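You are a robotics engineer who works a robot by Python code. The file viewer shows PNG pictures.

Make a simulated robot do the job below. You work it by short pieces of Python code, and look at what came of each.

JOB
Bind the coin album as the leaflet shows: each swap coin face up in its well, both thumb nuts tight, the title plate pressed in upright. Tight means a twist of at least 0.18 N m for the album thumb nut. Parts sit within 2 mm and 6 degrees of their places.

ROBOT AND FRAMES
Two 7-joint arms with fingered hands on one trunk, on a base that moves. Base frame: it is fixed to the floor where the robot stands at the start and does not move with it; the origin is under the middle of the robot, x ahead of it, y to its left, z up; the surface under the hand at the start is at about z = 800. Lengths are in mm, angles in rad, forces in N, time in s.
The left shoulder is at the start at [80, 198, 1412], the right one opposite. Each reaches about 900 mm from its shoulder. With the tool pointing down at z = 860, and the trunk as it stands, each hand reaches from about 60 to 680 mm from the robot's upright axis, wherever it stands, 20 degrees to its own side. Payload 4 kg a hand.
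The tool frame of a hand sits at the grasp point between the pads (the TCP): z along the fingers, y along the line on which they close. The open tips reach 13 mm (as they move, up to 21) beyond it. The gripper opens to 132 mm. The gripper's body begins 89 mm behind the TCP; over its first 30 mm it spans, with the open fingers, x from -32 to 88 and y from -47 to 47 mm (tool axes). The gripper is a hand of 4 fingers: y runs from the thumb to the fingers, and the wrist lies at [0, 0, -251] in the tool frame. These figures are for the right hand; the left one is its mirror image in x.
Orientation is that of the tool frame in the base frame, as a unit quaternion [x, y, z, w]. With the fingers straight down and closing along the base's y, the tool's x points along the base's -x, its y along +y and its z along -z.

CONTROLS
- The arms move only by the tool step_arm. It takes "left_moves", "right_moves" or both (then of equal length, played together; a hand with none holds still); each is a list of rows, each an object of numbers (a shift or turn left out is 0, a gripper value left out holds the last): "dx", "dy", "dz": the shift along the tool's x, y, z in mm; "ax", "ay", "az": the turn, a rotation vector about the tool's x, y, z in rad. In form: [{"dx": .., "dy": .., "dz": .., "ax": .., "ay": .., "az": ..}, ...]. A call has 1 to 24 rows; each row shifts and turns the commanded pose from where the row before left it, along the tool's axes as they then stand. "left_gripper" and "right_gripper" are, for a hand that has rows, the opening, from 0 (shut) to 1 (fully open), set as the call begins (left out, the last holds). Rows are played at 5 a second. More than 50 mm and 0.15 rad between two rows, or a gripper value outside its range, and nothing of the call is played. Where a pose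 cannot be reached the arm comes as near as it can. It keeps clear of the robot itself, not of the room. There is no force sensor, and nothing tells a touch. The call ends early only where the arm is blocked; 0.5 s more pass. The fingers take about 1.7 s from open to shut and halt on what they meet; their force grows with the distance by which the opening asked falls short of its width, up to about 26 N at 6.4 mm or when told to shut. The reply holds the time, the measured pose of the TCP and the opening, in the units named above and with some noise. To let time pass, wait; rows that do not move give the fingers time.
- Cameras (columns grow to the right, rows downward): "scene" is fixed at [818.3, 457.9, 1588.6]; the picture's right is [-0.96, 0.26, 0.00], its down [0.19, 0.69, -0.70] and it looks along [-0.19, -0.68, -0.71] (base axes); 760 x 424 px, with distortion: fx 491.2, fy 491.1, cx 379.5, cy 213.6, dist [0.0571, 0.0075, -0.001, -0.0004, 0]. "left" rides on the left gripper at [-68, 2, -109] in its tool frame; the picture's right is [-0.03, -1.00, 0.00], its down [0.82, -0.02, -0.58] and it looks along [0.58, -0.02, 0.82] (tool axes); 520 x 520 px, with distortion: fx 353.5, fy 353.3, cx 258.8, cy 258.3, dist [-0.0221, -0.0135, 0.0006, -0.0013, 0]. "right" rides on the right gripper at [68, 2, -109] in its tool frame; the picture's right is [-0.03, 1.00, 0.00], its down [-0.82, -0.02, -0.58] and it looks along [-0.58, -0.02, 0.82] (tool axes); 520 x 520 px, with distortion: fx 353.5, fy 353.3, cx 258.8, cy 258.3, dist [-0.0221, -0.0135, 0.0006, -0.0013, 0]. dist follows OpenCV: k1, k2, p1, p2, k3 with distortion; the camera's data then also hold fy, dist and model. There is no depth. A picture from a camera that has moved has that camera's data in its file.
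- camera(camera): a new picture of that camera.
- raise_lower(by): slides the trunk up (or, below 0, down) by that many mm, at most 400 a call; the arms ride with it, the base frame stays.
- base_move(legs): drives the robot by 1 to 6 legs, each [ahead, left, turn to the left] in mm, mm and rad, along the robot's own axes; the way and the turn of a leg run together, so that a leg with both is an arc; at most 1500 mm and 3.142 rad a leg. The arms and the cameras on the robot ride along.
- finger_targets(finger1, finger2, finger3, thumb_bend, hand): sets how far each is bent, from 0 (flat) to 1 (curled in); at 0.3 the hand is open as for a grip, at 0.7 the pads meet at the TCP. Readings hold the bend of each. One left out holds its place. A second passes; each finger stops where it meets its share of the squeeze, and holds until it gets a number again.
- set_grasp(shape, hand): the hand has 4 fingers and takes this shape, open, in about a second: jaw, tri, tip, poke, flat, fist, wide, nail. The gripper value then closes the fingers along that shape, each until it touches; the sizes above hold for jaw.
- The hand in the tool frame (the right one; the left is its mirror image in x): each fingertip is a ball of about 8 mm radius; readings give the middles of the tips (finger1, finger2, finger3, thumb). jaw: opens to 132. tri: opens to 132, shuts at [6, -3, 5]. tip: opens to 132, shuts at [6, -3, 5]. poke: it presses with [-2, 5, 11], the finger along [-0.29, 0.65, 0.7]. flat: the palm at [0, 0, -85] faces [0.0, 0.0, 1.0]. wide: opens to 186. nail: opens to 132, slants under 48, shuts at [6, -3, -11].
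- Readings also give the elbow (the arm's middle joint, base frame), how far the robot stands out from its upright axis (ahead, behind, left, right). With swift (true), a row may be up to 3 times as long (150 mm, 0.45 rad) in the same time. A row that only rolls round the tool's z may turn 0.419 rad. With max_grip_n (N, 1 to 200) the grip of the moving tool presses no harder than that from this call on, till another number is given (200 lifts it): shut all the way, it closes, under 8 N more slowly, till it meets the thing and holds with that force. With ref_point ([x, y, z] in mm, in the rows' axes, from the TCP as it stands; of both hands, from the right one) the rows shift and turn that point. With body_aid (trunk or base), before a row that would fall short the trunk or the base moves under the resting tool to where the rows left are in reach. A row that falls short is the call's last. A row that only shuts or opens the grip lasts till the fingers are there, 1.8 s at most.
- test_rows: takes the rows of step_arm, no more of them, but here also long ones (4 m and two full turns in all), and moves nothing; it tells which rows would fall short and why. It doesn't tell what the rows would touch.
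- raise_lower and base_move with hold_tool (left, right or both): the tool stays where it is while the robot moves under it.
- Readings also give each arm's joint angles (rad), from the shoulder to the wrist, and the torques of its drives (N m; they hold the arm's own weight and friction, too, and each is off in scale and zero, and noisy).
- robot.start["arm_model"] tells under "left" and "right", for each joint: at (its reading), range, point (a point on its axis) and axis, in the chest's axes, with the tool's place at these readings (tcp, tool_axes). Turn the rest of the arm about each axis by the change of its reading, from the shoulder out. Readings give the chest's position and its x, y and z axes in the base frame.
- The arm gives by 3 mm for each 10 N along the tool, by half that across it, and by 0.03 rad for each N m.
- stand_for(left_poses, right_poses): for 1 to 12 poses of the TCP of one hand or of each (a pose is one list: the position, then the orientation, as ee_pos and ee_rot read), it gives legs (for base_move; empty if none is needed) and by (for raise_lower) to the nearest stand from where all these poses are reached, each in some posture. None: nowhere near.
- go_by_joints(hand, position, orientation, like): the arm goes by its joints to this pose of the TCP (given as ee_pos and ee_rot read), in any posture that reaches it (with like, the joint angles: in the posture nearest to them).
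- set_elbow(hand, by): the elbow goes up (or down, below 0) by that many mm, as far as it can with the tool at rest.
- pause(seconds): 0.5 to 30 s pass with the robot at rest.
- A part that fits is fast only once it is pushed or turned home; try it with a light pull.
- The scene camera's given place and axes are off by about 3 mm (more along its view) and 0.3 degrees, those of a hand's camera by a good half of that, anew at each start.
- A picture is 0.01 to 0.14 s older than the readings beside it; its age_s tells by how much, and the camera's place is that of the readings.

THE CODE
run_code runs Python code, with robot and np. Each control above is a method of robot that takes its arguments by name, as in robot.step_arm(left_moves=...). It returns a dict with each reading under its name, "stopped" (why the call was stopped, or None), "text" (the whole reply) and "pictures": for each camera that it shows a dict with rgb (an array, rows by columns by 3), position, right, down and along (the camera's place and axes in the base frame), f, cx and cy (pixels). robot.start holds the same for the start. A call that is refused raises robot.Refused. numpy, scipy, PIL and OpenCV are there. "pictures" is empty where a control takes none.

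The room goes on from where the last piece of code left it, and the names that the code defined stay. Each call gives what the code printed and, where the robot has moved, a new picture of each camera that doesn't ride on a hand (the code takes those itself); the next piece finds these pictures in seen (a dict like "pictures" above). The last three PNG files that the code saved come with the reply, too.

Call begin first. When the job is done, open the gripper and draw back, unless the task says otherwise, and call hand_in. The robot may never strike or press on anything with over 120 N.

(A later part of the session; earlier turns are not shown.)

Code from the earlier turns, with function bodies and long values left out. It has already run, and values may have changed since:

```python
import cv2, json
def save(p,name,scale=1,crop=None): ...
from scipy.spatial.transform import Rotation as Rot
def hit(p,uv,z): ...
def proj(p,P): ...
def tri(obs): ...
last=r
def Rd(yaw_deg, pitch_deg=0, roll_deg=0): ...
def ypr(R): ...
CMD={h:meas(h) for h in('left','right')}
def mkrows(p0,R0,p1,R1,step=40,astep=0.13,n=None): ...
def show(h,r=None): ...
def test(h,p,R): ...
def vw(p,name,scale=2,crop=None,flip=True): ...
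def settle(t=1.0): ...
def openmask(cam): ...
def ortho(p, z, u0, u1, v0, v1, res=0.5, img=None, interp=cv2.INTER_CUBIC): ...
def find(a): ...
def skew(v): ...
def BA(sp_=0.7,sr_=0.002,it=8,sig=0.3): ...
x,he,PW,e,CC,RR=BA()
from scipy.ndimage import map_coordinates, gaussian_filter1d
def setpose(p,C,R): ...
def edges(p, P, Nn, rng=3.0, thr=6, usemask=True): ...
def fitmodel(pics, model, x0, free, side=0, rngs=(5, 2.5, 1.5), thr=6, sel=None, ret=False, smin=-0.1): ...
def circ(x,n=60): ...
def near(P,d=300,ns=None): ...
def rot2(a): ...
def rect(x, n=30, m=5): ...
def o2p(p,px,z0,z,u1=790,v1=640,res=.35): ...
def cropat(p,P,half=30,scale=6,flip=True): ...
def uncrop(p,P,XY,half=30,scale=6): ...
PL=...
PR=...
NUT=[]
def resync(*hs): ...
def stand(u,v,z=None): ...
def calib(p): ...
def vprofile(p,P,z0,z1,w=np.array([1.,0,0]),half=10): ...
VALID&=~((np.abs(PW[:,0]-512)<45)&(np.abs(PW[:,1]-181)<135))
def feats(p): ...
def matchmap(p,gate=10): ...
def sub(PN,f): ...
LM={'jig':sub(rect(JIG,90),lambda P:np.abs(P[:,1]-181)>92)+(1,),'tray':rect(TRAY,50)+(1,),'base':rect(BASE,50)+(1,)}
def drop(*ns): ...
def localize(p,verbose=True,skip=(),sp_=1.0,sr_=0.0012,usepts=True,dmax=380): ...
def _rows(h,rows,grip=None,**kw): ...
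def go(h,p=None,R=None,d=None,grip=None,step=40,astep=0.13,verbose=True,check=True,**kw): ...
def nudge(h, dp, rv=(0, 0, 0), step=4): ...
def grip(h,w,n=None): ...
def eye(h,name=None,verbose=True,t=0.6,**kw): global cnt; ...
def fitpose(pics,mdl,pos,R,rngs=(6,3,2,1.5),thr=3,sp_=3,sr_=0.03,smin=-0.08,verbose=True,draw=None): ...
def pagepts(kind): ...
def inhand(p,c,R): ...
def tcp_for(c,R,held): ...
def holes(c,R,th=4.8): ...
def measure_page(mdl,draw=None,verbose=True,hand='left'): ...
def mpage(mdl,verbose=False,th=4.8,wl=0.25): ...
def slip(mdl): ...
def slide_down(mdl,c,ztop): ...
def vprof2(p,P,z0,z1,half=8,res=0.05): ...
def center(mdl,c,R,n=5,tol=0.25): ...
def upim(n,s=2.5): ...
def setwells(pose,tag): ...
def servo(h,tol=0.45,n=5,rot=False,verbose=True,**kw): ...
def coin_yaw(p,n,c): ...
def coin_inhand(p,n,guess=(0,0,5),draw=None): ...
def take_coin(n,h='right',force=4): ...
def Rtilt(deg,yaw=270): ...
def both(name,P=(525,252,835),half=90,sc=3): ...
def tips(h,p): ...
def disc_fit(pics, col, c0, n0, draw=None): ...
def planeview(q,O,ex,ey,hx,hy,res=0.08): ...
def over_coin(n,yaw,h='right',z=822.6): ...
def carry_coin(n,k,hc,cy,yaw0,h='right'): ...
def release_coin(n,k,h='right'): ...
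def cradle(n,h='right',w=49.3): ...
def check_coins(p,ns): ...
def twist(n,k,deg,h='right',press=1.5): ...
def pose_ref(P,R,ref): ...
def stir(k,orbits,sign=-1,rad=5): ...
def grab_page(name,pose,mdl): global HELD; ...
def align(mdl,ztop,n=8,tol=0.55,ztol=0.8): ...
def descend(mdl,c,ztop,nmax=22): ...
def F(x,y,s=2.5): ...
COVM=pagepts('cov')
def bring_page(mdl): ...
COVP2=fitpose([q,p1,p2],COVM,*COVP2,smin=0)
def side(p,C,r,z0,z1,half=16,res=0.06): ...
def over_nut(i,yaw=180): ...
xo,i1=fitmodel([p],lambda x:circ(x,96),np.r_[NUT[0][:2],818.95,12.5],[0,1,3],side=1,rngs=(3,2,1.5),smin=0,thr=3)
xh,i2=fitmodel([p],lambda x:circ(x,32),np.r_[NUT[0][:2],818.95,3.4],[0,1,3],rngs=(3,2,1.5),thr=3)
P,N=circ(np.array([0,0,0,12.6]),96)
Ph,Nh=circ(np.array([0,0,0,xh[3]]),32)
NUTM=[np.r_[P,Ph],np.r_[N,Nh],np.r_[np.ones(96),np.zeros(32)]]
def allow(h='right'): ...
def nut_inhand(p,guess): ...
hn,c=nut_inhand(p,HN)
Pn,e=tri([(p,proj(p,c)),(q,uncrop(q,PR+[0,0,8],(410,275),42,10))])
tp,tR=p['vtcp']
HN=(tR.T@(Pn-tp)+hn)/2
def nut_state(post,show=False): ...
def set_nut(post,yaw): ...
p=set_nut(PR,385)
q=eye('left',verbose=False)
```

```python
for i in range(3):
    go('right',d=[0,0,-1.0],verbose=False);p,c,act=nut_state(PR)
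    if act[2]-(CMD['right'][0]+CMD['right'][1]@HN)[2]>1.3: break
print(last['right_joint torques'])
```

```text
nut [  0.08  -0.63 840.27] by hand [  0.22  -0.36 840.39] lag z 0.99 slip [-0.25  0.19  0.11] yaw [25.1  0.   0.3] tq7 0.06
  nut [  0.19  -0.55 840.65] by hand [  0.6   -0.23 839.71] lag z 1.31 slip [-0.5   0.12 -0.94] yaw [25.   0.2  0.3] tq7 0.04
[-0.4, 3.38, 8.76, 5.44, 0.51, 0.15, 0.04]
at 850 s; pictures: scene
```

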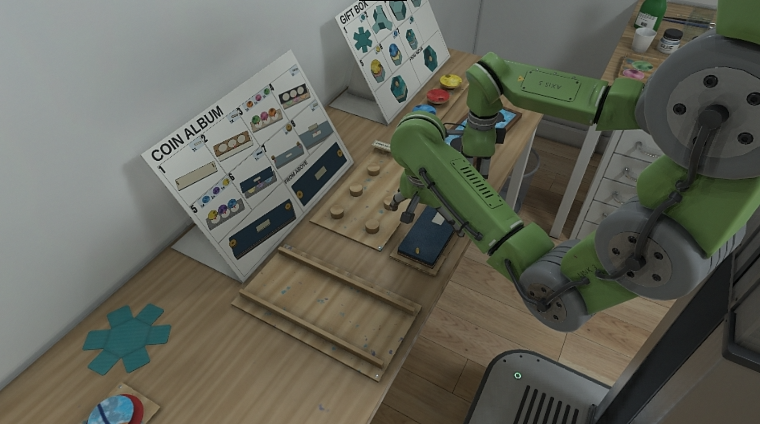

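```python
YAW=385.
def turn(y1,ref=None,dz=0,da=7.5,h='right',grip_=None):
    # turn about the vertical through the point ref (tool frame)
    global YAW
    ref=HN if ref is None else ref
    p0,R0=CMD[h];Pc=p0+R0@ref;n=int(np.ceil(abs(y1-YAW)/da));rows=[];prev=(p0,R0)
    for i in range(1,n+1):
        R=Rd(YAW+(y1-YAW)*i/n);pp=Pc+[0,0,dz*i/n]-R@ref
        rows+=mkrows(*prev,pp,R,n=1);prev=(pp,R)
    for i in range(0,len(rows),24): r=_rows(h,rows[i:i+24],grip_)
    CMD[h]=prev;YAW=y1
    return r
def knurl(p,c):
    # phase (deg, modulo one tooth) of the knurl in the table frame, from the top edge on the camera's far and near sides
    a=np.radians(np.arange(0,360,0.5));out=[]
    for r_ in(11.9,12.4):
        uv=proj(p,c+r_*np.c_[np.cos(a),np.sin(a),0*a]);out.append(map_coordinates(p['rgb'].astype(float)@[1,0.5,-1.5],[uv[:,1],uv[:,0]],order=1))
    v=np.mean(out,0);v-=gaussian_filter1d(v,20,mode='wrap')
    d=c-p['position'];w=np.clip(np.cos(a-np.arctan2(d[1],d[0]))-0.45,0,1)
    S=[abs((v*w*np.exp(-1j*k*a)).sum()) for k in range(18,31)];k=NT or 18+int(np.argmax(S))
    z=(v*w*np.exp(-1j*k*a)).sum()
    return k,round(float(-np.degrees(np.angle(z))/k%(360/k)),1),round(float(abs(z)/w.sum()),1)
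NT=None
print(knurl(p,c))
for y in range(340,69,-45):
    r=turn(y);tq=r['right_joint torques'][6]
    p,c,act=nut_state(PR);print('   yaw',y,'tq',tq,'knurl',knurl(p,c),last['right_joint angles'][6])
    e=np.r_[PR[:2]-act[:2],0]
q=eye('left',verbose=False)
save(np.hstack([cropat(p,PR+[0,0,6],70,6),cropat(q,PR+[0,0,0],42,10)]),'a.png');print(allow())
```

```text
(24, 10.3, 4.0)
  nut [ -0.91   0.47 838.62] by hand [ -0.01   0.27 838.52] lag z 0.12 slip [-0.91  0.11 -0.1 ] yaw [-19.8   0.1  -0.1] tq7 0.08
   yaw 340 tq 0.06 knurl (24, 12.7, 6.7) -1.822
  nut [ -0.04  -0.66 840.05] by hand [  0.36  -1.16 839.58] lag z 1.18 slip [-0.62  0.15 -0.48] yaw [-65.1   0.    0.2] tq7 0.08
   yaw 295 tq 0.12 knurl (24, 12.2, 4.7) -1.03
  nut [ -0.29   0.56 839.61] by hand [ -0.46   0.37 839.26] lag z 0.86 slip [-0.24 -0.1  -0.35] yaw [-109.8    0.1    0. ] tq7 0.08
   yaw 250 tq 0.07 knurl (24, 11.5, 8.1) -0.279
  nut [ -0.17   0.94 839.95] by hand [ -0.29   0.75 839.06] lag z 0.66 slip [-0.19  0.12 -0.89] yaw [-155.     0.    -0.2] tq7 0.12
   yaw 205 tq 0.19 knurl (24, 10.9, 6.2) 0.461
  nut [  0.3   -0.07 839.15] by hand [  0.08  -0.   837.88] lag z -0.52 slip [-0.23  0.02 -1.27] yaw [160.1   0.3  -0.2] tq7 0.1
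   yaw 160 tq 0.11 knurl (24, 11.2, 6.2) 1.18
  nut [ -0.13   0.28 839.46] by hand [ -0.27   0.7  838.53] lag z 0.13 slip [-0.44 -0.05 -0.93] yaw [115.1   0.2  -0. ] tq7 0.07
   yaw 115 tq 0.12 knurl (23, 14.3, 2.7) 1.911
  nut [  0.1    0.47 839.63] by hand [  0.38   1.59 838.96] lag z 0.56 slip [-1.15  0.12 -0.68] yaw [70.   0.   0.1] tq7 0.08
   yaw 70 tq 0.08 knurl (23, 3.3, 2.1) 2.677
[]
at 866 s; pictures: scene, a.png
```

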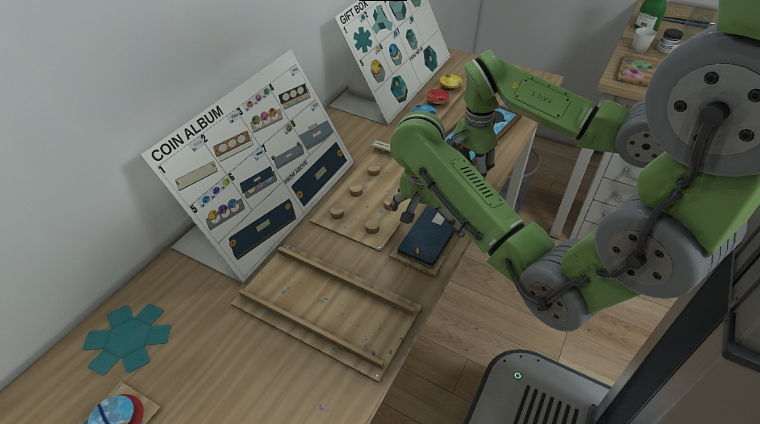

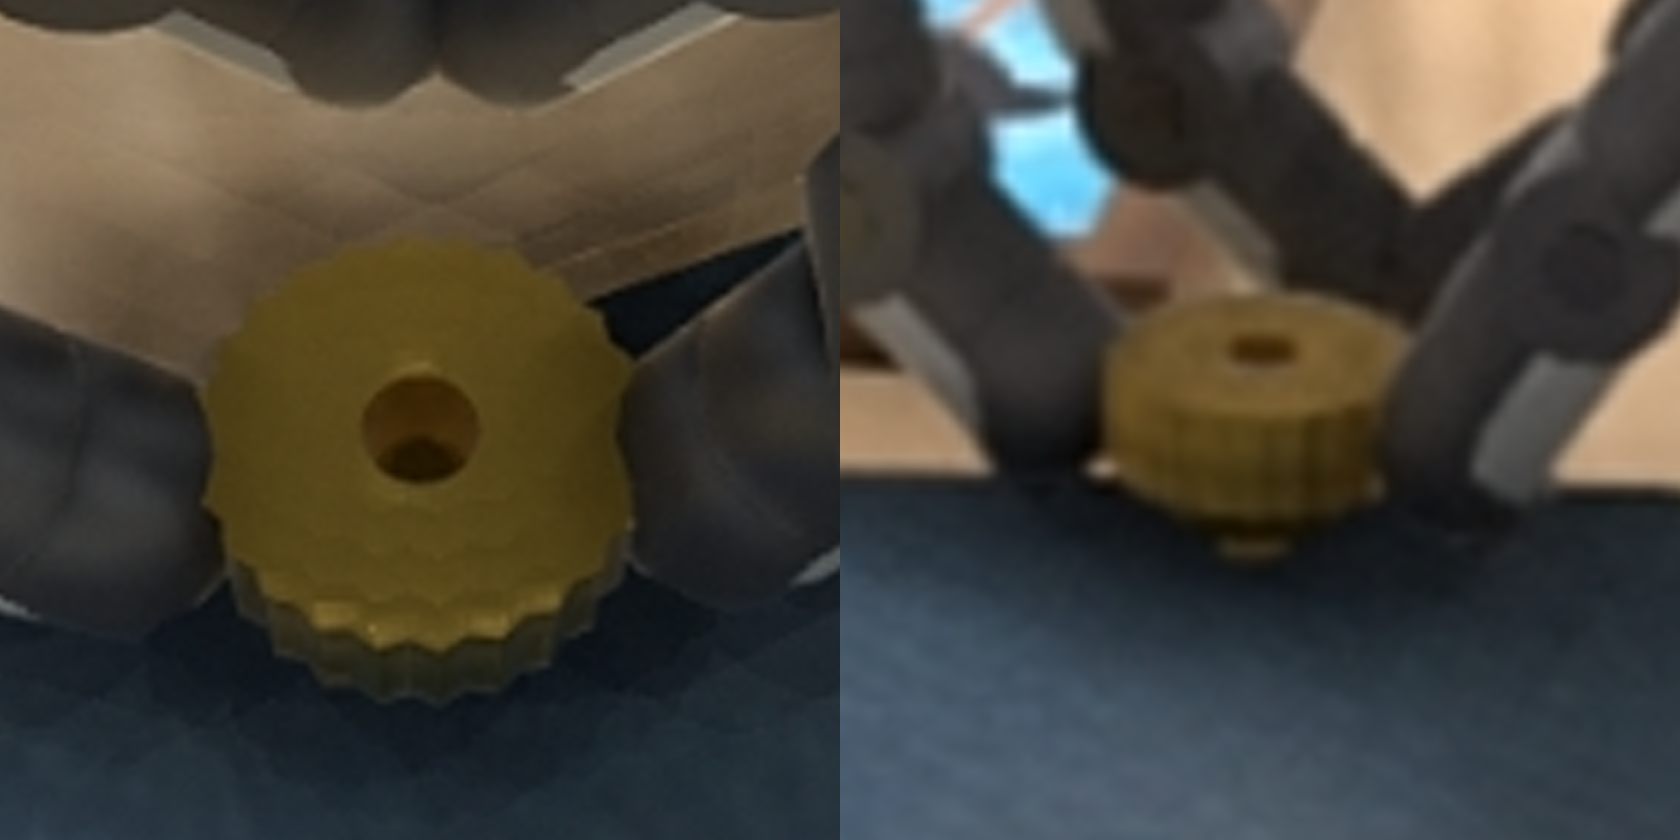

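```python
NT=24
def nut_z_left(post,z0,q=None):
    q=q or eye('left',verbose=False,t=0.3)
    x,info=fitmodel([q],lambda x:circ(x,32),np.r_[post[:2],z0,3.34],[0,2],rngs=(2.5,1.5),thr=2)
    return x[2],x[0]-post[0],q
zt,du,q=nut_z_left(PR,839.5,q);print(zt,du)
def tq7(n=4):
    v=[]
    for i in range(n): v.append(settle(0.5)['right_joint torques'][6])
    return np.mean(v)
def regrip(post,zt,y0=385,force=10):
    global HN,YAW
    _rows('right',[dict(dx=0)],38/131.6)
    HN=np.array([18.2,0.3,2.5])
    go('right',*pose_ref([post[0],post[1],zt+2],Rd(YAW),HN),verbose=False)
    turn(y0,da=8.5)
    go('right',*pose_ref([post[0],post[1],zt],Rd(YAW),HN),verbose=False)
    p=servo('right',tol=0.45)
    _rows('right',[dict(dx=0)],0,max_grip_n=force);settle(1.0)
    return p
def stroke(post,ys,stop=0.25):
    k0=None
    for y in ys:
        y_=YAW;r=turn(y,dz=(y-YAW)/360);tq=r['right_joint torques'][6]
        p=eye('right',verbose=False,t=0.5);hn,c=nut_inhand(p,HN);tp,tR=p['vtcp'];k=knurl(p,c);yw=ypr(tR)[0]
        print('  yaw',y,'act',round(float(yw%360),1),'tq',tq,last['right_joint torques'][6],'nut',c-[post[0],post[1],0],'inhand',hn,'knurl-in-hand',round((k[1]-yw)%15,1),k[2])
        if (tq+last['right_joint torques'][6])/2>stop: print('torque up');break
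    return p
for s in range(2):
    regrip(PR,zt);print('grip',last['right_fingertips'],'tq0',tq7(2))
    p=stroke(PR,[380,340,290,240,190,140,100,72])
    zt,du,q=nut_z_left(PR,zt-0.85);print('nut top',zt,du)
save(np.hstack([cropat(p,PR+[0,0,6],70,5),cropat(q,PR+[0,0,0],35,10)]),'a.png')
```

```text
840.0464113651124 0.10007014873531261
 servo 3 at [495.8   54.12 842.8 ] err [0.38 0.39 0.25] [0.29 0.16 0.01]
grip [[18.0, 17.6, 5.3], [-17.6, 4.5, 4.5], [-18.4, -4.4, 4.8], [19.2, -17.3, 5.3]] tq0 0.060000000000000005
  yaw 380 act 20.2 tq 0.07 0.12 nut [  0.68  -0.17 840.52] inhand [17.85  0.16  3.04] knurl-in-hand 1.9 3.7
  yaw 340 act 340.0 tq 0.02 0.1 nut [  1.12   0.35 841.23] inhand [17.52  0.41  3.01] knurl-in-hand 2.6 4.9
  yaw 290 act 290.1 tq 0.03 0.04 nut [  0.7   -0.04 841.72] inhand [18.04  0.95  2.99] knurl-in-hand 1.1 4.3
  yaw 240 act 240.0 tq 0.1 0.08 nut [  0.51   0.61 840.43] inhand [18.09  0.92  3.39] knurl-in-hand 14.9 6.4
  yaw 190 act 189.8 tq 0.13 0.09 nut [  1.85   0.66 840.14] inhand [17.91  0.53  3.8 ] knurl-in-hand 1.0 6.0
  yaw 140 act 140.2 tq 0.15 0.09 nut [  1.61   0.38 840.24] inhand [17.96  0.26  3.93] knurl-in-hand 1.7 4.4
  yaw 100 act 100.1 tq 0.09 0.12 nut [  0.71   0.31 840.42] inhand [18.29 -0.5   3.32] knurl-in-hand 14.0 2.0
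  yaw 72 act 72.2 tq 0.13 0.05 nut [  0.5    0.7  840.39] inhand [17.84 -0.39  3.74] knurl-in-hand 14.2 2.3
Traceback (most recent call last):
  File "code83", line 33, in <module>
    zt,du,q=nut_z_left(PR,zt-0.85);print('nut top',zt,du)
            ~~~~~~~~~~^^^^^^^^^^^^
  File "code83", line 4, in nut_z_left
    q=q or eye('left',verbose=False,t=0.3)
           ~~~^^^^^^^^^^^^^^^^^^^^^^^^^^^^
  File "code27", line 36, in eye
    if t: settle(t)
          ~~~~~~^^^
  File "code10", line 2, in settle
    def settle(t=1.0): return upd(robot.pause(seconds=t))
                                  ~~~~~~~~~~~^^^^^^^^^^^
Refused: 0.3 is not a number from 0.5 to 30
at 902 s; pictures: scene
```

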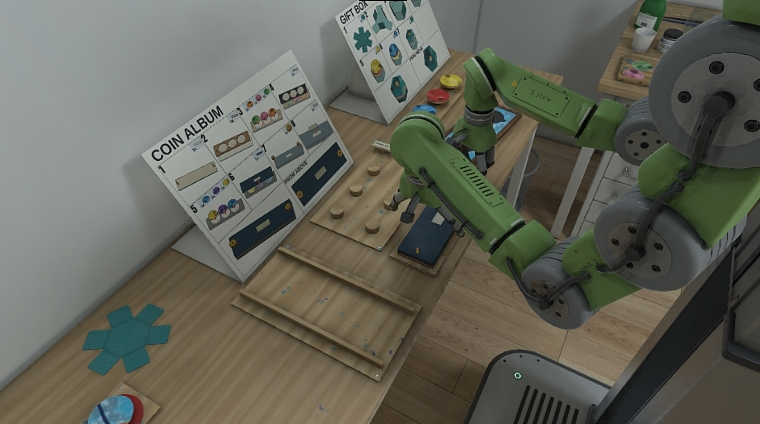

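```python
def nut_z_left(post,z0,q=None):
    q=q or eye('left',verbose=False,t=0.5)
    x,info=fitmodel([q],lambda x:circ(x,32),np.r_[post[:2],z0,3.34],[0,2],rngs=(3,2,1.5),thr=2)
    return round(x[2],2),round(x[0]-post[0],2),q
ims=[]
def chk(tag,post=PR):
    global zt
    zt,du,q=nut_z_left(post,zt);p=eye('right',verbose=False,t=0);tp,tR=p['vtcp']
    print(tag,'nut top',zt,'du',du,'hand z',(tp+tR@HN)[2].round(2),'cmd',(CMD['right'][0]+CMD['right'][1]@HN)[2].round(2),'tq',last['right_joint torques'])
    return cropat(q,post,30,7)
ims.append(chk('now'))
go('right',d=[0,0,2.0],verbose=False);ims.append(chk('pull 2'))
go('right',d=[0,0,-3.5],verbose=False);ims.append(chk('push 1.5'))
go('right',d=[0,0,-1.5],verbose=False);ims.append(chk('push 3'))
save(np.hstack(ims),'a.png')
```

```text
now nut top 839.25 du 0.01 hand z 841.8 cmd 839.18 tq [-0.31, 7.81, 9.66, 7.76, 0.3, 0.04, 0.11]
pull 2 nut top 840.26 du 0.13 hand z 842.67 cmd 841.18 tq [-0.01, 6.68, 9.49, 7.88, 0.15, 0.13, 0.06]
push 1.5 nut top 839.15 du 0.05 hand z 841.27 cmd 837.68 tq [0.07, 6.96, 9.14, 7.1, 0.07, -0.21, 0.12]
push 3 nut top 839.04 du 0.11 hand z 840.35 cmd 836.18 tq [0.05, 6.45, 8.43, 6.78, 0.37, -0.07, 0.06]
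at 906 s; pictures: scene, a.png
```

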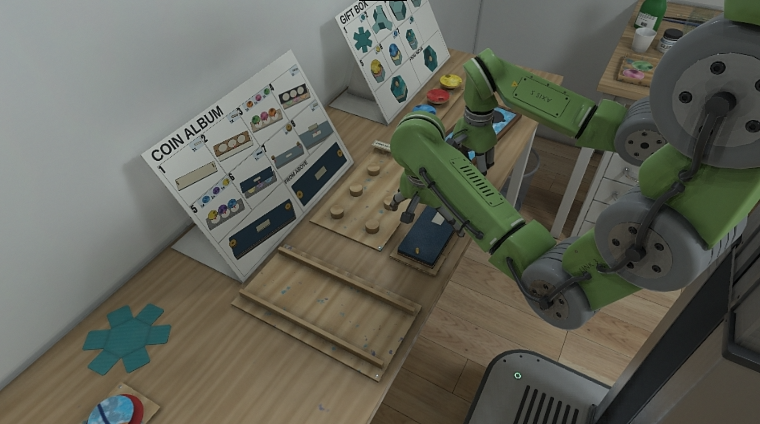

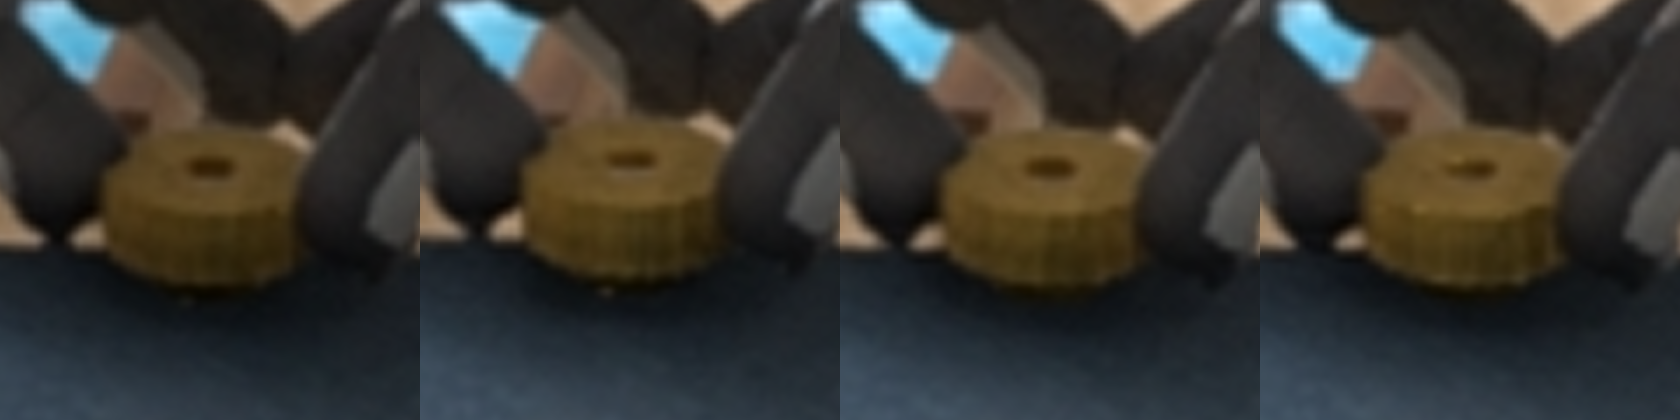

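```python
def regrip(post,zt,y0=385,force=10,push=1.5):
    global HN,YAW
    _rows('right',[dict(dx=0)],38/131.6)
    HN=np.array([18.2,0.3,2.5])
    go('right',*pose_ref([post[0],post[1],zt+3],Rd(YAW),HN),verbose=False)
    turn(y0,da=8.5)
    go('right',*pose_ref([post[0],post[1],zt+0.3],Rd(YAW),HN),verbose=False)
    p=servo('right',tol=0.45)
    _rows('right',[dict(dx=0)],0,max_grip_n=force);settle(1.0)
    go('right',d=[0,0,-push],verbose=False)
    return p
def stroke(post,ys,stop=0.25):
    for y in ys:
        r=turn(y,dz=(y-YAW)/360);tq=r['right_joint torques'][6]
        p=eye('right',verbose=False,t=0.5);hn,c=nut_inhand(p,HN);tp,tR=p['vtcp'];k=knurl(p,c);yw=ypr(tR)[0]
        print('  yaw',y,'tq',tq,last['right_joint torques'][6],'hand',tp+tR@HN-[post[0],post[1],0],'inhand',hn,'knurl-in-hand',round((k[1]-yw+7.5)%15-7.5,1),k[2])
        if (tq+last['right_joint torques'][6])/2>stop: print('torque up');return p,True
    return p,False
for s in range(2):
    regrip(PR,zt);print('tq0',tq7(2))
    p,done=stroke(PR,[340,290,240,190,140,100,72])
    zt,du,q=nut_z_left(PR,zt-0.85);print('nut top',zt,du)
    if done: break
save(np.hstack([cropat(p,PR+[0,0,6],70,4),cropat(q,PR+[0,0,0],35,8)]),'a.png')
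```

```text
servo 4 at [495.35  53.74 841.51] err [-0.08  0.01 -0.33] [0.09 0.06 0.05]
tq0 0.08
  yaw 340 tq 0.08 0.05 hand [  0.42   0.89 838.38] inhand [17.46  0.7   2.68] knurl-in-hand -0.6 4.1
  yaw 290 tq 0.09 0.05 hand [  1.01  -0.65 838.49] inhand [17.83  1.33  2.4 ] knurl-in-hand -0.2 4.0
  yaw 240 tq 0.14 0.11 hand [  1.26   0.77 837.82] inhand [18.41  0.92  2.53] knurl-in-hand 0.7 4.6
  yaw 190 tq 0.06 0.03 hand [  1.32   0.26 838.15] inhand [18.54  0.62  2.25] knurl-in-hand 1.0 5.3
  yaw 140 tq 0.08 0.03 hand [  0.34   0.85 838.21] inhand [17.86  0.39  2.68] knurl-in-hand 4.0 3.3
  yaw 100 tq 0.14 0.09 hand [  0.73   0.75 838.51] inhand [17.99  0.2   2.98] knurl-in-hand 3.4 1.6
  yaw 72 tq 0.06 0.11 hand [  0.3   0.8 839.7] inhand [17.92  0.3   3.95] knurl-in-hand 5.2 1.9
nut top 838.25 -0.21
 servo 1 at [495.57  54.04 841.18] err [0.15 0.31 0.13] [0.16 0.16 0.11]
tq0 0.10500000000000001
  yaw 340 tq 0.1 0.04 hand [  0.62   0.44 838.85] inhand [16.99  0.28  4.23] knurl-in-hand 5.4 5.8
  yaw 290 tq 0.07 0.05 hand [  0.42   0.19 838.69] inhand [18.12  0.73  2.51] knurl-in-hand 4.3 5.2
  yaw 240 tq 0.07 0.08 hand [  0.71   0.41 837.87] inhand [18.29  0.51  2.85] knurl-in-hand 4.1 7.7
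  yaw 190 tq 0.11 0.06 hand [  1.12  -0.03 838.03] inhand [18.42  0.3   3.37] knurl-in-hand 3.5 6.6
  yaw 140 tq 0.12 0.12 hand [  0.83   0.47 838.68] inhand [18.56  0.29  3.62] knurl-in-hand 3.2 4.6
  yaw 100 tq 0.12 0.08 hand [  0.93   0.51 838.51] inhand [18.17 -0.05  3.39] knurl-in-hand 3.0 2.3
  yaw 72 tq 0.06 0.08 hand [  0.94   1.41 839.34] inhand [17.5  -0.09  3.84] knurl-in-hand 2.9 2.5
nut top 837.31 -0.11
at 974 s; pictures: scene, a.png
```

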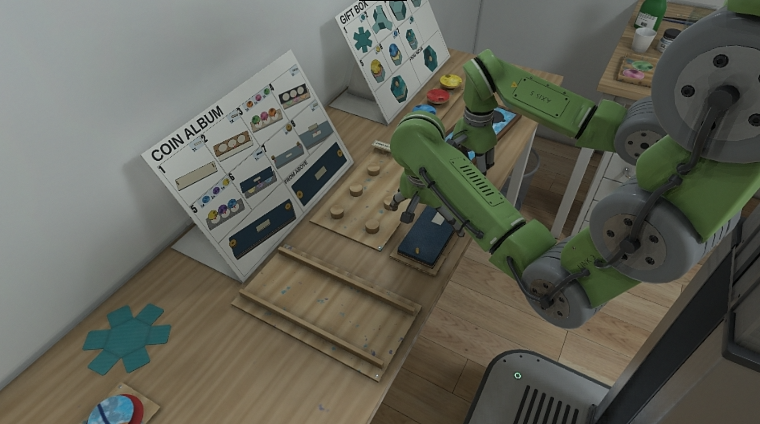

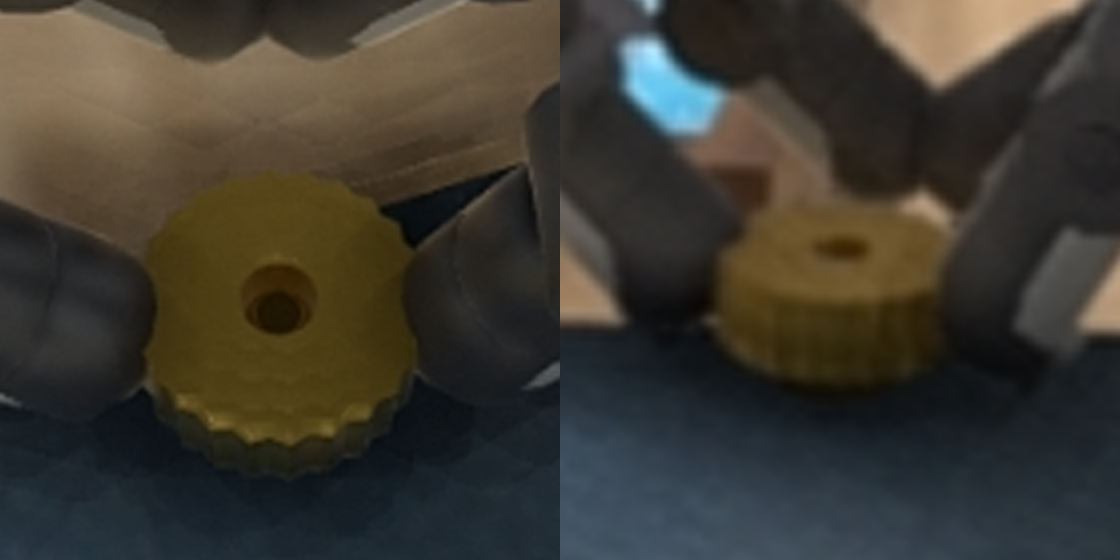

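```python
regrip(PR,zt,push=0.8);print('tq0',tq7(3))
p,done=stroke(PR,list(range(365,70,-20)),stop=0.2)
print(tq7(4),last['right_fingertips'])
save(cropat(p,PR+[0,0,3],70,4),'a.png')
```

```text
servo 4 at [495.26  53.36 839.67] err [-0.16 -0.37 -0.44] [-0.01 -0.04  0.25]
tq0 0.08333333333333333
  yaw 365 tq 0.09 0.04 hand [  0.97   0.69 835.61] inhand [16.13  0.89  2.21] knurl-in-hand 5.0 5.1
  yaw 345 tq 0.04 0.06 hand [  0.8    0.83 835.75] inhand [17.24  1.02  1.55] knurl-in-hand 7.1 5.0
  yaw 325 tq 0.06 0.03 hand [  1.59   0.39 835.58] inhand [16.84  1.38  1.49] knurl-in-hand 7.1 5.2
  yaw 305 tq 0.09 0.02 hand [  1.13   0.11 836.53] inhand [17.01  1.19  2.24] knurl-in-hand -1.8 5.0
  yaw 285 tq 0.06 0.08 hand [  0.9   -1.06 837.23] inhand [17.36  0.94  3.57] knurl-in-hand -0.9 4.7
  yaw 265 tq 0.08 0.07 hand [  0.76  -0.16 836.25] inhand [16.93  0.95  3.2 ] knurl-in-hand 0.7 6.6
  yaw 245 tq 0.05 0.05 hand [  0.22  -0.05 836.39] inhand [17.68  0.72  2.72] knurl-in-hand 2.5 7.4
  yaw 225 tq 0.11 0.05 hand [  1.14   0.73 835.86] inhand [18.8   0.95  2.69] knurl-in-hand -6.3 5.5
  yaw 205 tq 0.09 0.13 hand [  1.19   1.07 835.87] inhand [18.97  0.46  2.76] knurl-in-hand -5.5 5.1
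  yaw 185 tq 0.14 0.11 hand [  1.83   0.51 835.82] inhand [19.17 -0.14  2.22] knurl-in-hand -4.9 5.5
  yaw 165 tq 0.16 0.15 hand [  1.86   0.02 835.85] inhand [18.99 -0.01  2.64] knurl-in-hand -3.3 5.5
  yaw 145 tq 0.12 0.14 hand [  1.35   0.78 836.25] inhand [18.94 -0.28  2.08] knurl-in-hand -3.6 4.5
  yaw 125 tq 0.26 0.18 hand [  1.5    0.65 836.33] inhand [18.7  -0.34  2.29] knurl-in-hand -2.3 3.2
torque up
0.20249999999999999 [[17.8, 17.0, 3.6], [-18.7, 4.8, 5.1], [-17.3, -3.4, 4.6], [17.4, -15.9, 4.8]]
at 1016 s; pictures: scene, a.png
```

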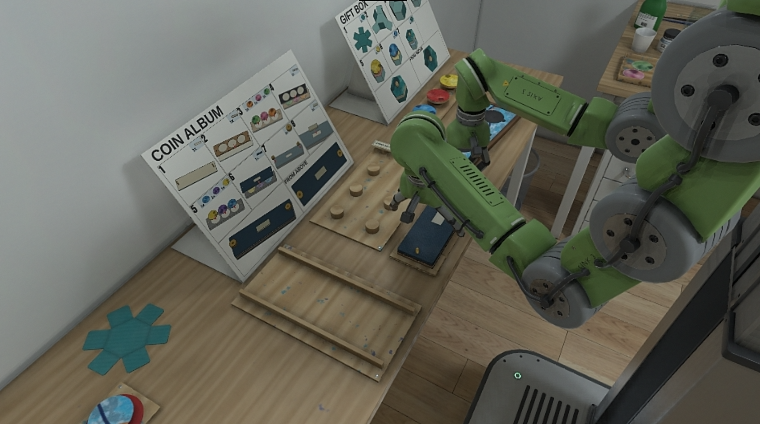

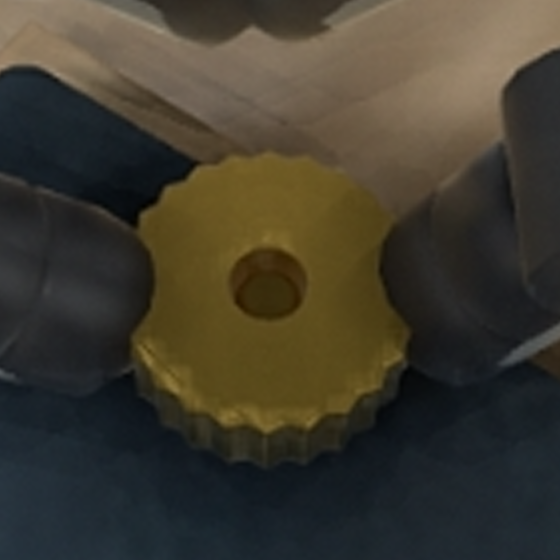

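```python
AM=robot.start['arm_model']
def wrist_geom(h,qv):
    m=AM[h];Rr=np.eye(3);t=np.zeros(3);ax=[];pt=[]
    for a,pn,q0,q1 in zip(m['axis'],m['point'],m['at'],qv):
        a=Rr@np.array(a);pn=Rr@np.array(pn)+t;ax.append(a);pt.append(pn)
        Rj=Rot.from_rotvec(a/np.linalg.norm(a)*(q1-q0)).as_matrix();Rr=Rj@Rr;t=Rj@(t-pn)+pn
    tcp=Rr@np.array(m['tcp'])+t;tR=Rr@np.array(m['tool_axes']).T
    return np.array(ax)@tR,(np.array(pt)-tcp)@tR
def torques(n=6,h='right'): return np.mean([settle(0.5)[h+'_joint torques'] for i in range(n)],0)
def wrench(dt,ref,h='right'):
    ax,pt=wrist_geom(h,last[h+'_joint angles'])
    J=np.c_[np.cross(ax,(ref-pt)/1000),ax];sg=np.array([.5,.8,.6,.5,.08,.08,.015]);pr=np.array([10,10,10,.05,.05,2])
    A=np.r_[J/sg[:,None],np.diag(1/pr)];b=np.r_[dt/sg,np.zeros(6)]
    return np.linalg.lstsq(A,b,rcond=None)[0]
t1=torques(6)
_rows('right',[dict(dx=0)],38/131.6)
t0=torques(6);print(t1,t0,'F,M',wrench(t1-t0,np.array([18.2,0,5])))
# free turning baseline at the yaws used for tightening
go('right',*pose_ref([PR[0],PR[1],839.5],Rd(YAW),HN),verbose=False)
turn(300,da=8.5);FREE=[]
for y in(290,270,250,230,210):
    turn(y);FREE.append(torques(3));print(y,FREE[-1])
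```

```text
[-0.97  8.02  9.24  7.33  0.95  0.54  0.15] [0.   7.2  8.7  6.94 0.14 0.11 0.07] F,M [ 2.1   2.5  -0.82 -0.    0.    0.04]
290 [-0.12  5.95  9.05  7.09  0.09  0.07  0.07]
270 [0.07 6.5  9.3  7.04 0.11 0.07 0.06]
250 [-0.14  6.73  9.22  7.02  0.08  0.06  0.06]
230 [0.09 7.18 9.18 6.9  0.08 0.1  0.05]
210 [-0.    7.28  9.25  7.09  0.1   0.08  0.07]
at 1041 s; pictures: scene
```

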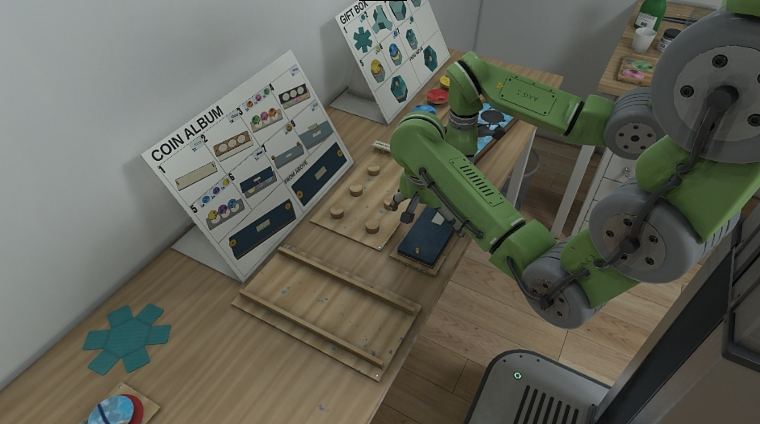

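```python
TQ0=np.array([0,0,0,0,0.09,0.08,0.062])
def twist_now(n=3):
    t=torques(n)-TQ0;ax,pt=wrist_geom('right',last['right_joint angles'])
    J=np.c_[np.cross(ax,(np.array([18.2,0,5])-pt)/1000),ax][4:];sg=np.array([.05,.05,.015]);pr=np.array([10,10,4,.05,.05,2])
    return np.linalg.lstsq(np.r_[J/sg[:,None],np.diag(1/pr)],np.r_[t[4:]/sg,np.zeros(6)],rcond=None)[0]
def tighten(post,ys,stop=0.28):
    for y in ys:
        turn(y,da=5);w=twist_now()
        p=eye('right',verbose=False,t=0);hn,c=nut_inhand(p,HN);tp,tR=p['vtcp'];k=knurl(p,c);yw=ypr(tR)[0]
        print('  yaw',y,'F',w[:2].round(1),'twist',round(w[5],3),'hand',tp+tR@HN-[post[0],post[1],0],'inhand',hn,'knurl abs',k[1],'in-hand',round((k[1]-yw+7.5)%15-7.5,1),k[2])
        if w[5]>stop or abs(hn[0]-18.2)>4: return p,True
    return p,False
zt=836.7
regrip(PR,zt,y0=340,force=26,push=0.3);print(last['right_fingertips'],twist_now())
p,done=tighten(PR,range(330,180,-10))
save(cropat(p,PR+[0,0,3],70,4),'a.png')
```

```text
servo 2 at [495.05  67.66 839.81] err [0.   0.01 0.31] [-0.01  0.25  0.01]
[[17.6, 18.6, 4.8], [-18.4, 4.5, 4.2], [-17.9, -3.8, 4.3], [18.7, -16.8, 3.7]] [ 0.02 -0.93 -0.    0.    0.    0.04]
  yaw 330 F [-1.6 -1.2] twist 0.061 hand [  0.12   0.53 836.87] inhand [17.91  0.35  2.45] knurl abs 8.3 in-hand -7.0 5.2
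  yaw 320 F [ 0.3 -0.8] twist 0.056 hand [  0.22   0.2  836.45] inhand [18.08  0.36  2.65] knurl abs 11.5 in-hand 6.3 5.7
  yaw 310 F [-0.7 -0.7] twist 0.091 hand [  0.27   0.32 838.07] inhand [18.13  0.42  2.7 ] knurl abs 1.5 in-hand 6.4 5.7
  yaw 300 F [-0.9 -1.3] twist 0.112 hand [  0.69  -0.07 838.22] inhand [17.52  0.45  3.75] knurl abs 7.2 in-hand 6.8 5.2
  yaw 290 F [-1.3 -0.9] twist 0.088 hand [  0.32  -0.24 838.1 ] inhand [17.46  0.35  3.81] knurl abs 12.4 in-hand 7.2 4.8
  yaw 280 F [-1.7 -1.1] twist 0.156 hand [ -0.03  -1.15 837.44] inhand [17.28  0.4   3.68] knurl abs 4.1 in-hand -6.4 6.4
  yaw 270 F [-2.3 -1.9] twist 0.166 hand [  0.49  -0.06 836.76] inhand [17.26  0.51  3.91] knurl abs 9.3 in-hand -6.0 7.4
  yaw 260 F [-3.1 -2. ] twist 0.195 hand [  0.46  -0.1  836.61] inhand [18.44  0.44  2.65] knurl abs 0.1 in-hand -5.1 6.7
  yaw 250 F [-3.7 -2.7] twist 0.207 hand [  0.65   0.27 836.5 ] inhand [17.78  0.48  3.48] knurl abs 6.1 in-hand -4.3 7.6
  yaw 240 F [-3.6 -2.7] twist 0.234 hand [  0.43   0.81 836.07] inhand [17.98  0.49  2.91] knurl abs 11.3 in-hand -3.9 6.9
  yaw 230 F [-2.8 -2.1] twist 0.232 hand [  0.27   0.07 836.2 ] inhand [17.89  0.43  2.84] knurl abs 2.8 in-hand -2.5 6.2
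  yaw 220 F [-1.9 -1.7] twist 0.285 hand [  0.61   0.35 836.93] inhand [18.29  0.42  2.66] knurl abs 6.9 in-hand -3.5 6.2
at 1081 s; pictures: scene, a.png
```

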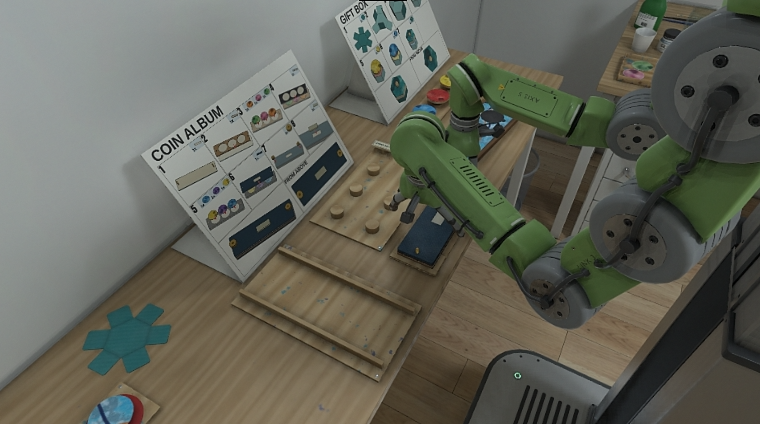

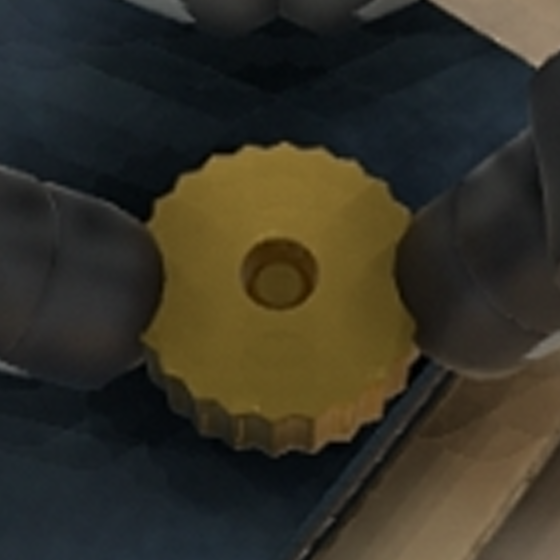

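```python
go('right',d=[0,0,0.7],verbose=False)
p,done=tighten(PR,[210,200],stop=0.33)
t1=torques(6)
_rows('right',[dict(dx=0)],38/131.6)
t0=torques(6);print(t1,t0,'F,M',wrench(t1-t0,np.array([18.2,0,5])))
go('right',d=[0,0,40],step=10,verbose=False)
go('right',[540,70,900],Rd(180,10),grip=1,verbose=False);p2=eye('right',t=1.0)
zt,du,q=nut_z_left(PR,836.5);print('nut top',zt,du)
cc=fitpose([p2,q],COVM,*COVP2,smin=0);holes(*cc)
save(np.hstack([cropat(p2,PR,70,5),cropat(q,PR,50,7)]),'a.png')
```

```text
yaw 210 F [-2.2 -1.9] twist 0.316 hand [  0.69   0.3  837.17] inhand [17.9   0.38  2.91] knurl abs 14.3 in-hand -1.4 6.3
  yaw 200 F [-2.6 -0.7] twist 0.327 hand [  0.93   0.92 836.57] inhand [18.52  0.25  2.59] knurl abs 3.4 in-hand -2.2 6.4
[ 0.13  9.6  10.49  7.9   0.12 -0.19  0.36] [-0.06  7.46  8.99  6.89  0.11  0.07  0.07] F,M [-2.73 -0.7  -1.19  0.    0.    0.3 ]
loc right shift [-0.42  0.6   0.36] [0.   0.02 0.03] sig [0.14 0.23 0.19] edges 124/162 pts 29/40 vtcp [540.17  71.39 900.96] [-179.95    9.7    -0.08]
nut top 836.89 -0.14
pose [512.72 181.55 822.78] rot [-0.07 -0.13 -0.13] sig [0.03 0.06 0.06] [0.05 0.18 0.02] inl 343/379
   hole-post L [  0.29   0.56 -16.17]  R [  0.41   0.39 -15.76]
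at 1099 s; pictures: scene, a.png
```

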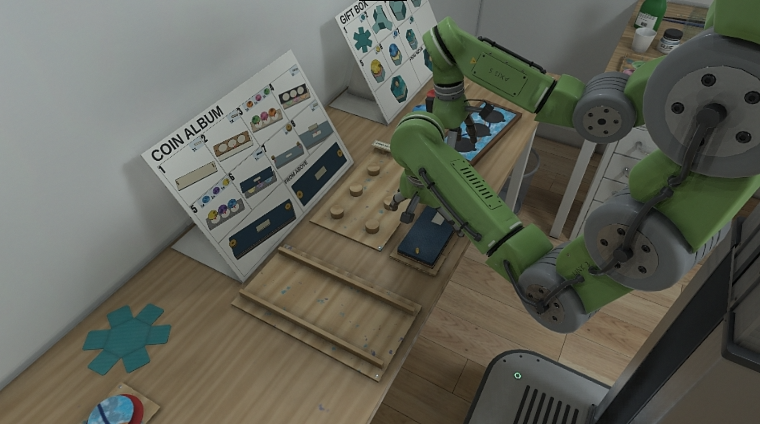

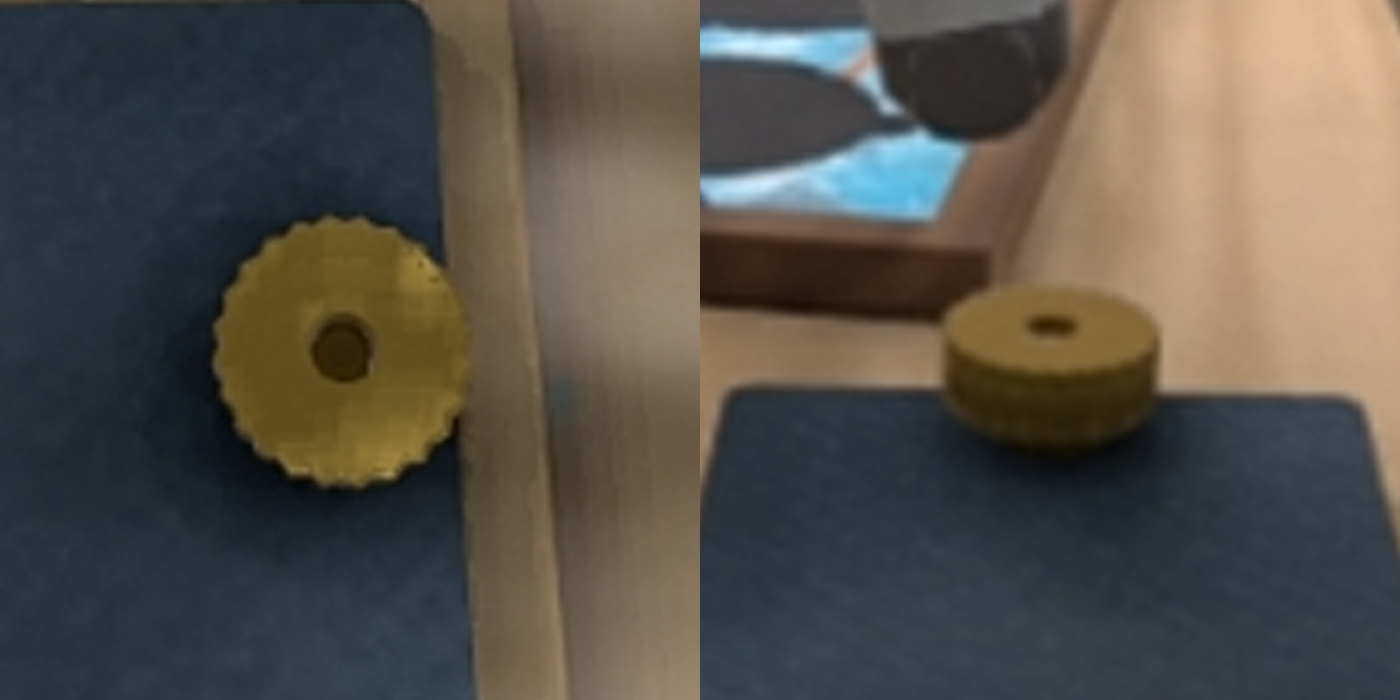

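```python
go('left',[540,490,900],Rd(-90,20),verbose=False)
def remeasure():
    global COVP2
    LM.pop('cv',None);LM.pop('rec',None);ps=[]
    for P_,R_ in(([540,70,900],Rd(180,10)),([530,181,915],Rd(180,10)),([545,300,900],Rd(180,10))):
        go('right',P_,R_,verbose=False);ps.append(eye('right'))
    for pp in ps: fitpose([pp],COVM,*COVP2,smin=0)
    COVP2=fitpose(ps,COVM,*COVP2,smin=0);yaw=np.degrees(Rot.from_matrix(COVP2[1]).as_rotvec()[2])
    LM['cv']=rect(np.r_[COVP2[0],yaw,132.2,40.1],50)+(1,);LM['rec']=rect(np.r_[COVP2[0],yaw,28.5,11.45],12,2)+(-1,)
    for pp in ps: localize(pp,verbose=False)
    return ps
ps3=remeasure()
xp,info=fitmodel([ps3[2]],lambda x:circ(x,32),np.r_[PL[:2]+[0,.5],833.95,2.3],[0,1,3],rngs=(2,1.5),thr=3);print('post top',xp,info)
xn,info=fitmodel([ps3[0]],lambda x:circ(x,32),np.r_[PR[:2],836.9,3.34],[0,1],rngs=(3,2,1.5),thr=3);print('right nut',xn,info)
a=cropat(ps3[2],PL,15,20).copy();uv=(proj(ps3[2],xp[:3])-proj(ps3[2],PL)+15)*20;cv2.circle(a,(int(599-uv[0]),int(599-uv[1])),4,(255,0,0),-1)
save(a,'b.png')
```

```text
loc right shift [ 0.46  0.48 -0.16] [0.01 0.05 0.01] sig [0.18 0.22 0.17] edges 86/103 pts 33/37 vtcp [540.96  71.8  900.52] [-179.98    9.73   -0.05]
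loc right shift [ 0.31 -0.58 -0.09] [-0.01 -0.    0.01] sig [0.15 0.23 0.15] edges 98/118 pts 21/23 vtcp [529.4  181.39 914.5 ] [-179.91    9.99   -0.08]
loc right shift [-0.15 -0.76  0.49] [-0.01 -0.02 -0.03] sig [0.21 0.24 0.2 ] edges 73/74 pts 10/12 vtcp [546.   301.61 900.89] [-179.93   10.04   -0.04]
pose [513.5  181.46 822.39] rot [ 0.12  0.03 -0.11] sig [0.04 0.07 0.14] [0.14 0.4  0.04] inl 154/159
pose [513.53 181.22 822.29] rot [ 0.09  0.06 -0.11] sig [0.03 0.07 0.11] [0.07 0.2  0.02] inl 222/234
pose [513.53 181.03 822.76] rot [-0.09  0.28 -0.13] sig [0.05 0.08 0.26] [0.24 0.47 0.05] inl 136/143
pose [513.51 181.3  822.45] rot [ 0.07  0.13 -0.11] sig [0.02 0.05 0.08] [0.06 0.17 0.01] inl 496/542
post top [512.77 301.84 833.95   3.19] (30, 0.16)
right nut [512.59  61.69 836.9    3.34] (31, 0.13)
at 1107 s; pictures: scene, b.png
```

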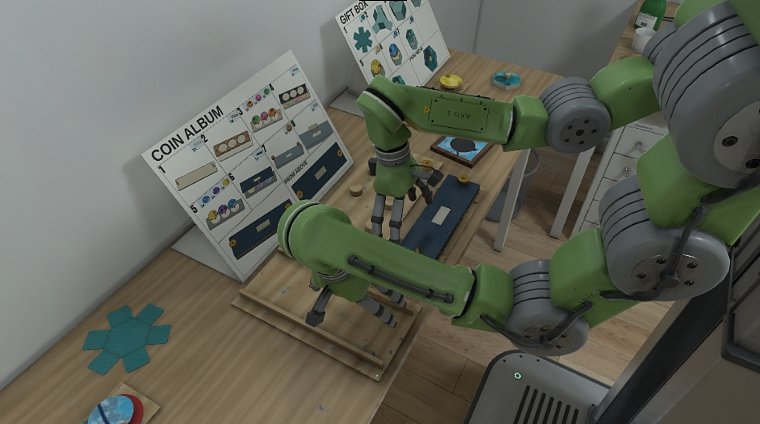

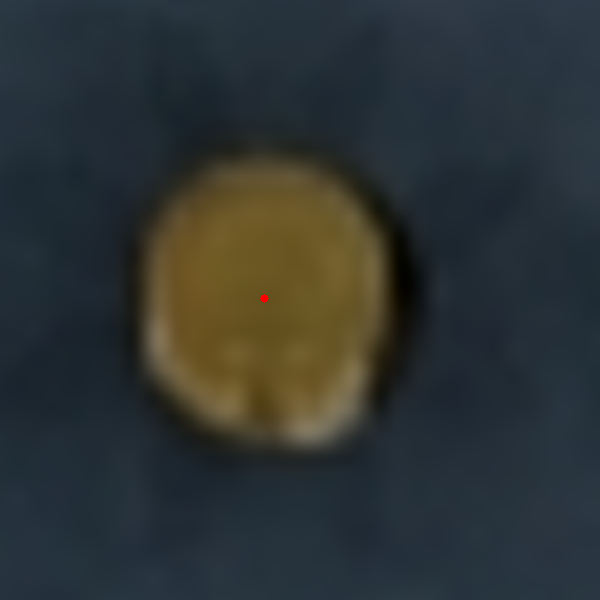

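```python
PL=np.array([513.3,301.62,834.0]);PR=np.array([512.6,61.7,833.9])
go('right',[600,100,900],Rd(180),verbose=False)
p=over_nut(1)
grip('right',0,10);LM.pop('nut1');VALID[np.linalg.norm(PW[:,:2]-NUT[1][:2],axis=1)<15]=False
settle(0.6)
go('right',d=[0,0,12],step=4,verbose=False)
p=eye('right');hn,c=nut_inhand(p,[18,0.4,2.6]);print(hn,last['right_fingertips'])
HN=np.array([hn[0]+0.4*(hn[2]-2.5),hn[1],2.5]);print(HN)
go('right',d=[0,0,40],step=10,verbose=False)
go('right',*pose_ref([PL[0],PL[1],870],Rd(300),HN),step=15,astep=0.12,verbose=False);print(allow(),last['right_joint angles'])
vw(p,'a.png',1.2)
```

```text
servo 2 at [634.43  33.36 839.15] err [-0.43  0.34  0.15] [-0.16 -0.   -0.21]
pose [616.65  32.92 819.27] rot [-0.01  0.   -0.  ] sig [0.21 0.04 0.47] [0.11 0.11 0.11] inl 63/87
nut vs map [ 0.09 -0.1   0.33]
 servo 3 at [635.17  33.07 821.28] err [ 0.31  0.05 -0.12] [-0.1   0.07 -0.22]
pose [616.66  32.91 819.4 ] rot [-0. -0. -0.] sig [0.19 0.03 0.36] [0.11 0.11 0.11] inl 62/88
in hand [18.51 -0.22  1.91] [[18.1, 26.6, 6.1], [-18.1, 25.8, 5.5], [-18.3, -25.6, 5.2], [18.8, -26.1, 6.8]]
right width 11.8 [[18.1, 19.1, 5.1], [-18.5, 5.1, 5.6], [-18.0, -6.9, 4.2], [19.4, -18.6, 5.1]]
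loc right shift [ 0.45  0.27 -0.11] [-0.02  0.01  0.05] sig [0.17 0.21 0.19] edges 13/19 pts 18/20 vtcp [634.82  33.04 833.53] [179.71   0.13   0.08]
[18.14  0.29  1.88] [[18.6, 17.5, 5.4], [-17.9, 3.7, 5.0], [-18.0, -6.9, 4.2], [18.4, -17.1, 4.8]]
[17.89  0.29  2.5 ]
["right joints allow a turn about the tool's z of: [3.665, -2.443]"] [-0.674, -0.201, 0.911, 1.038, 2.384, 2.173, -0.607]
at 1129 s; pictures: scene, a.png
```

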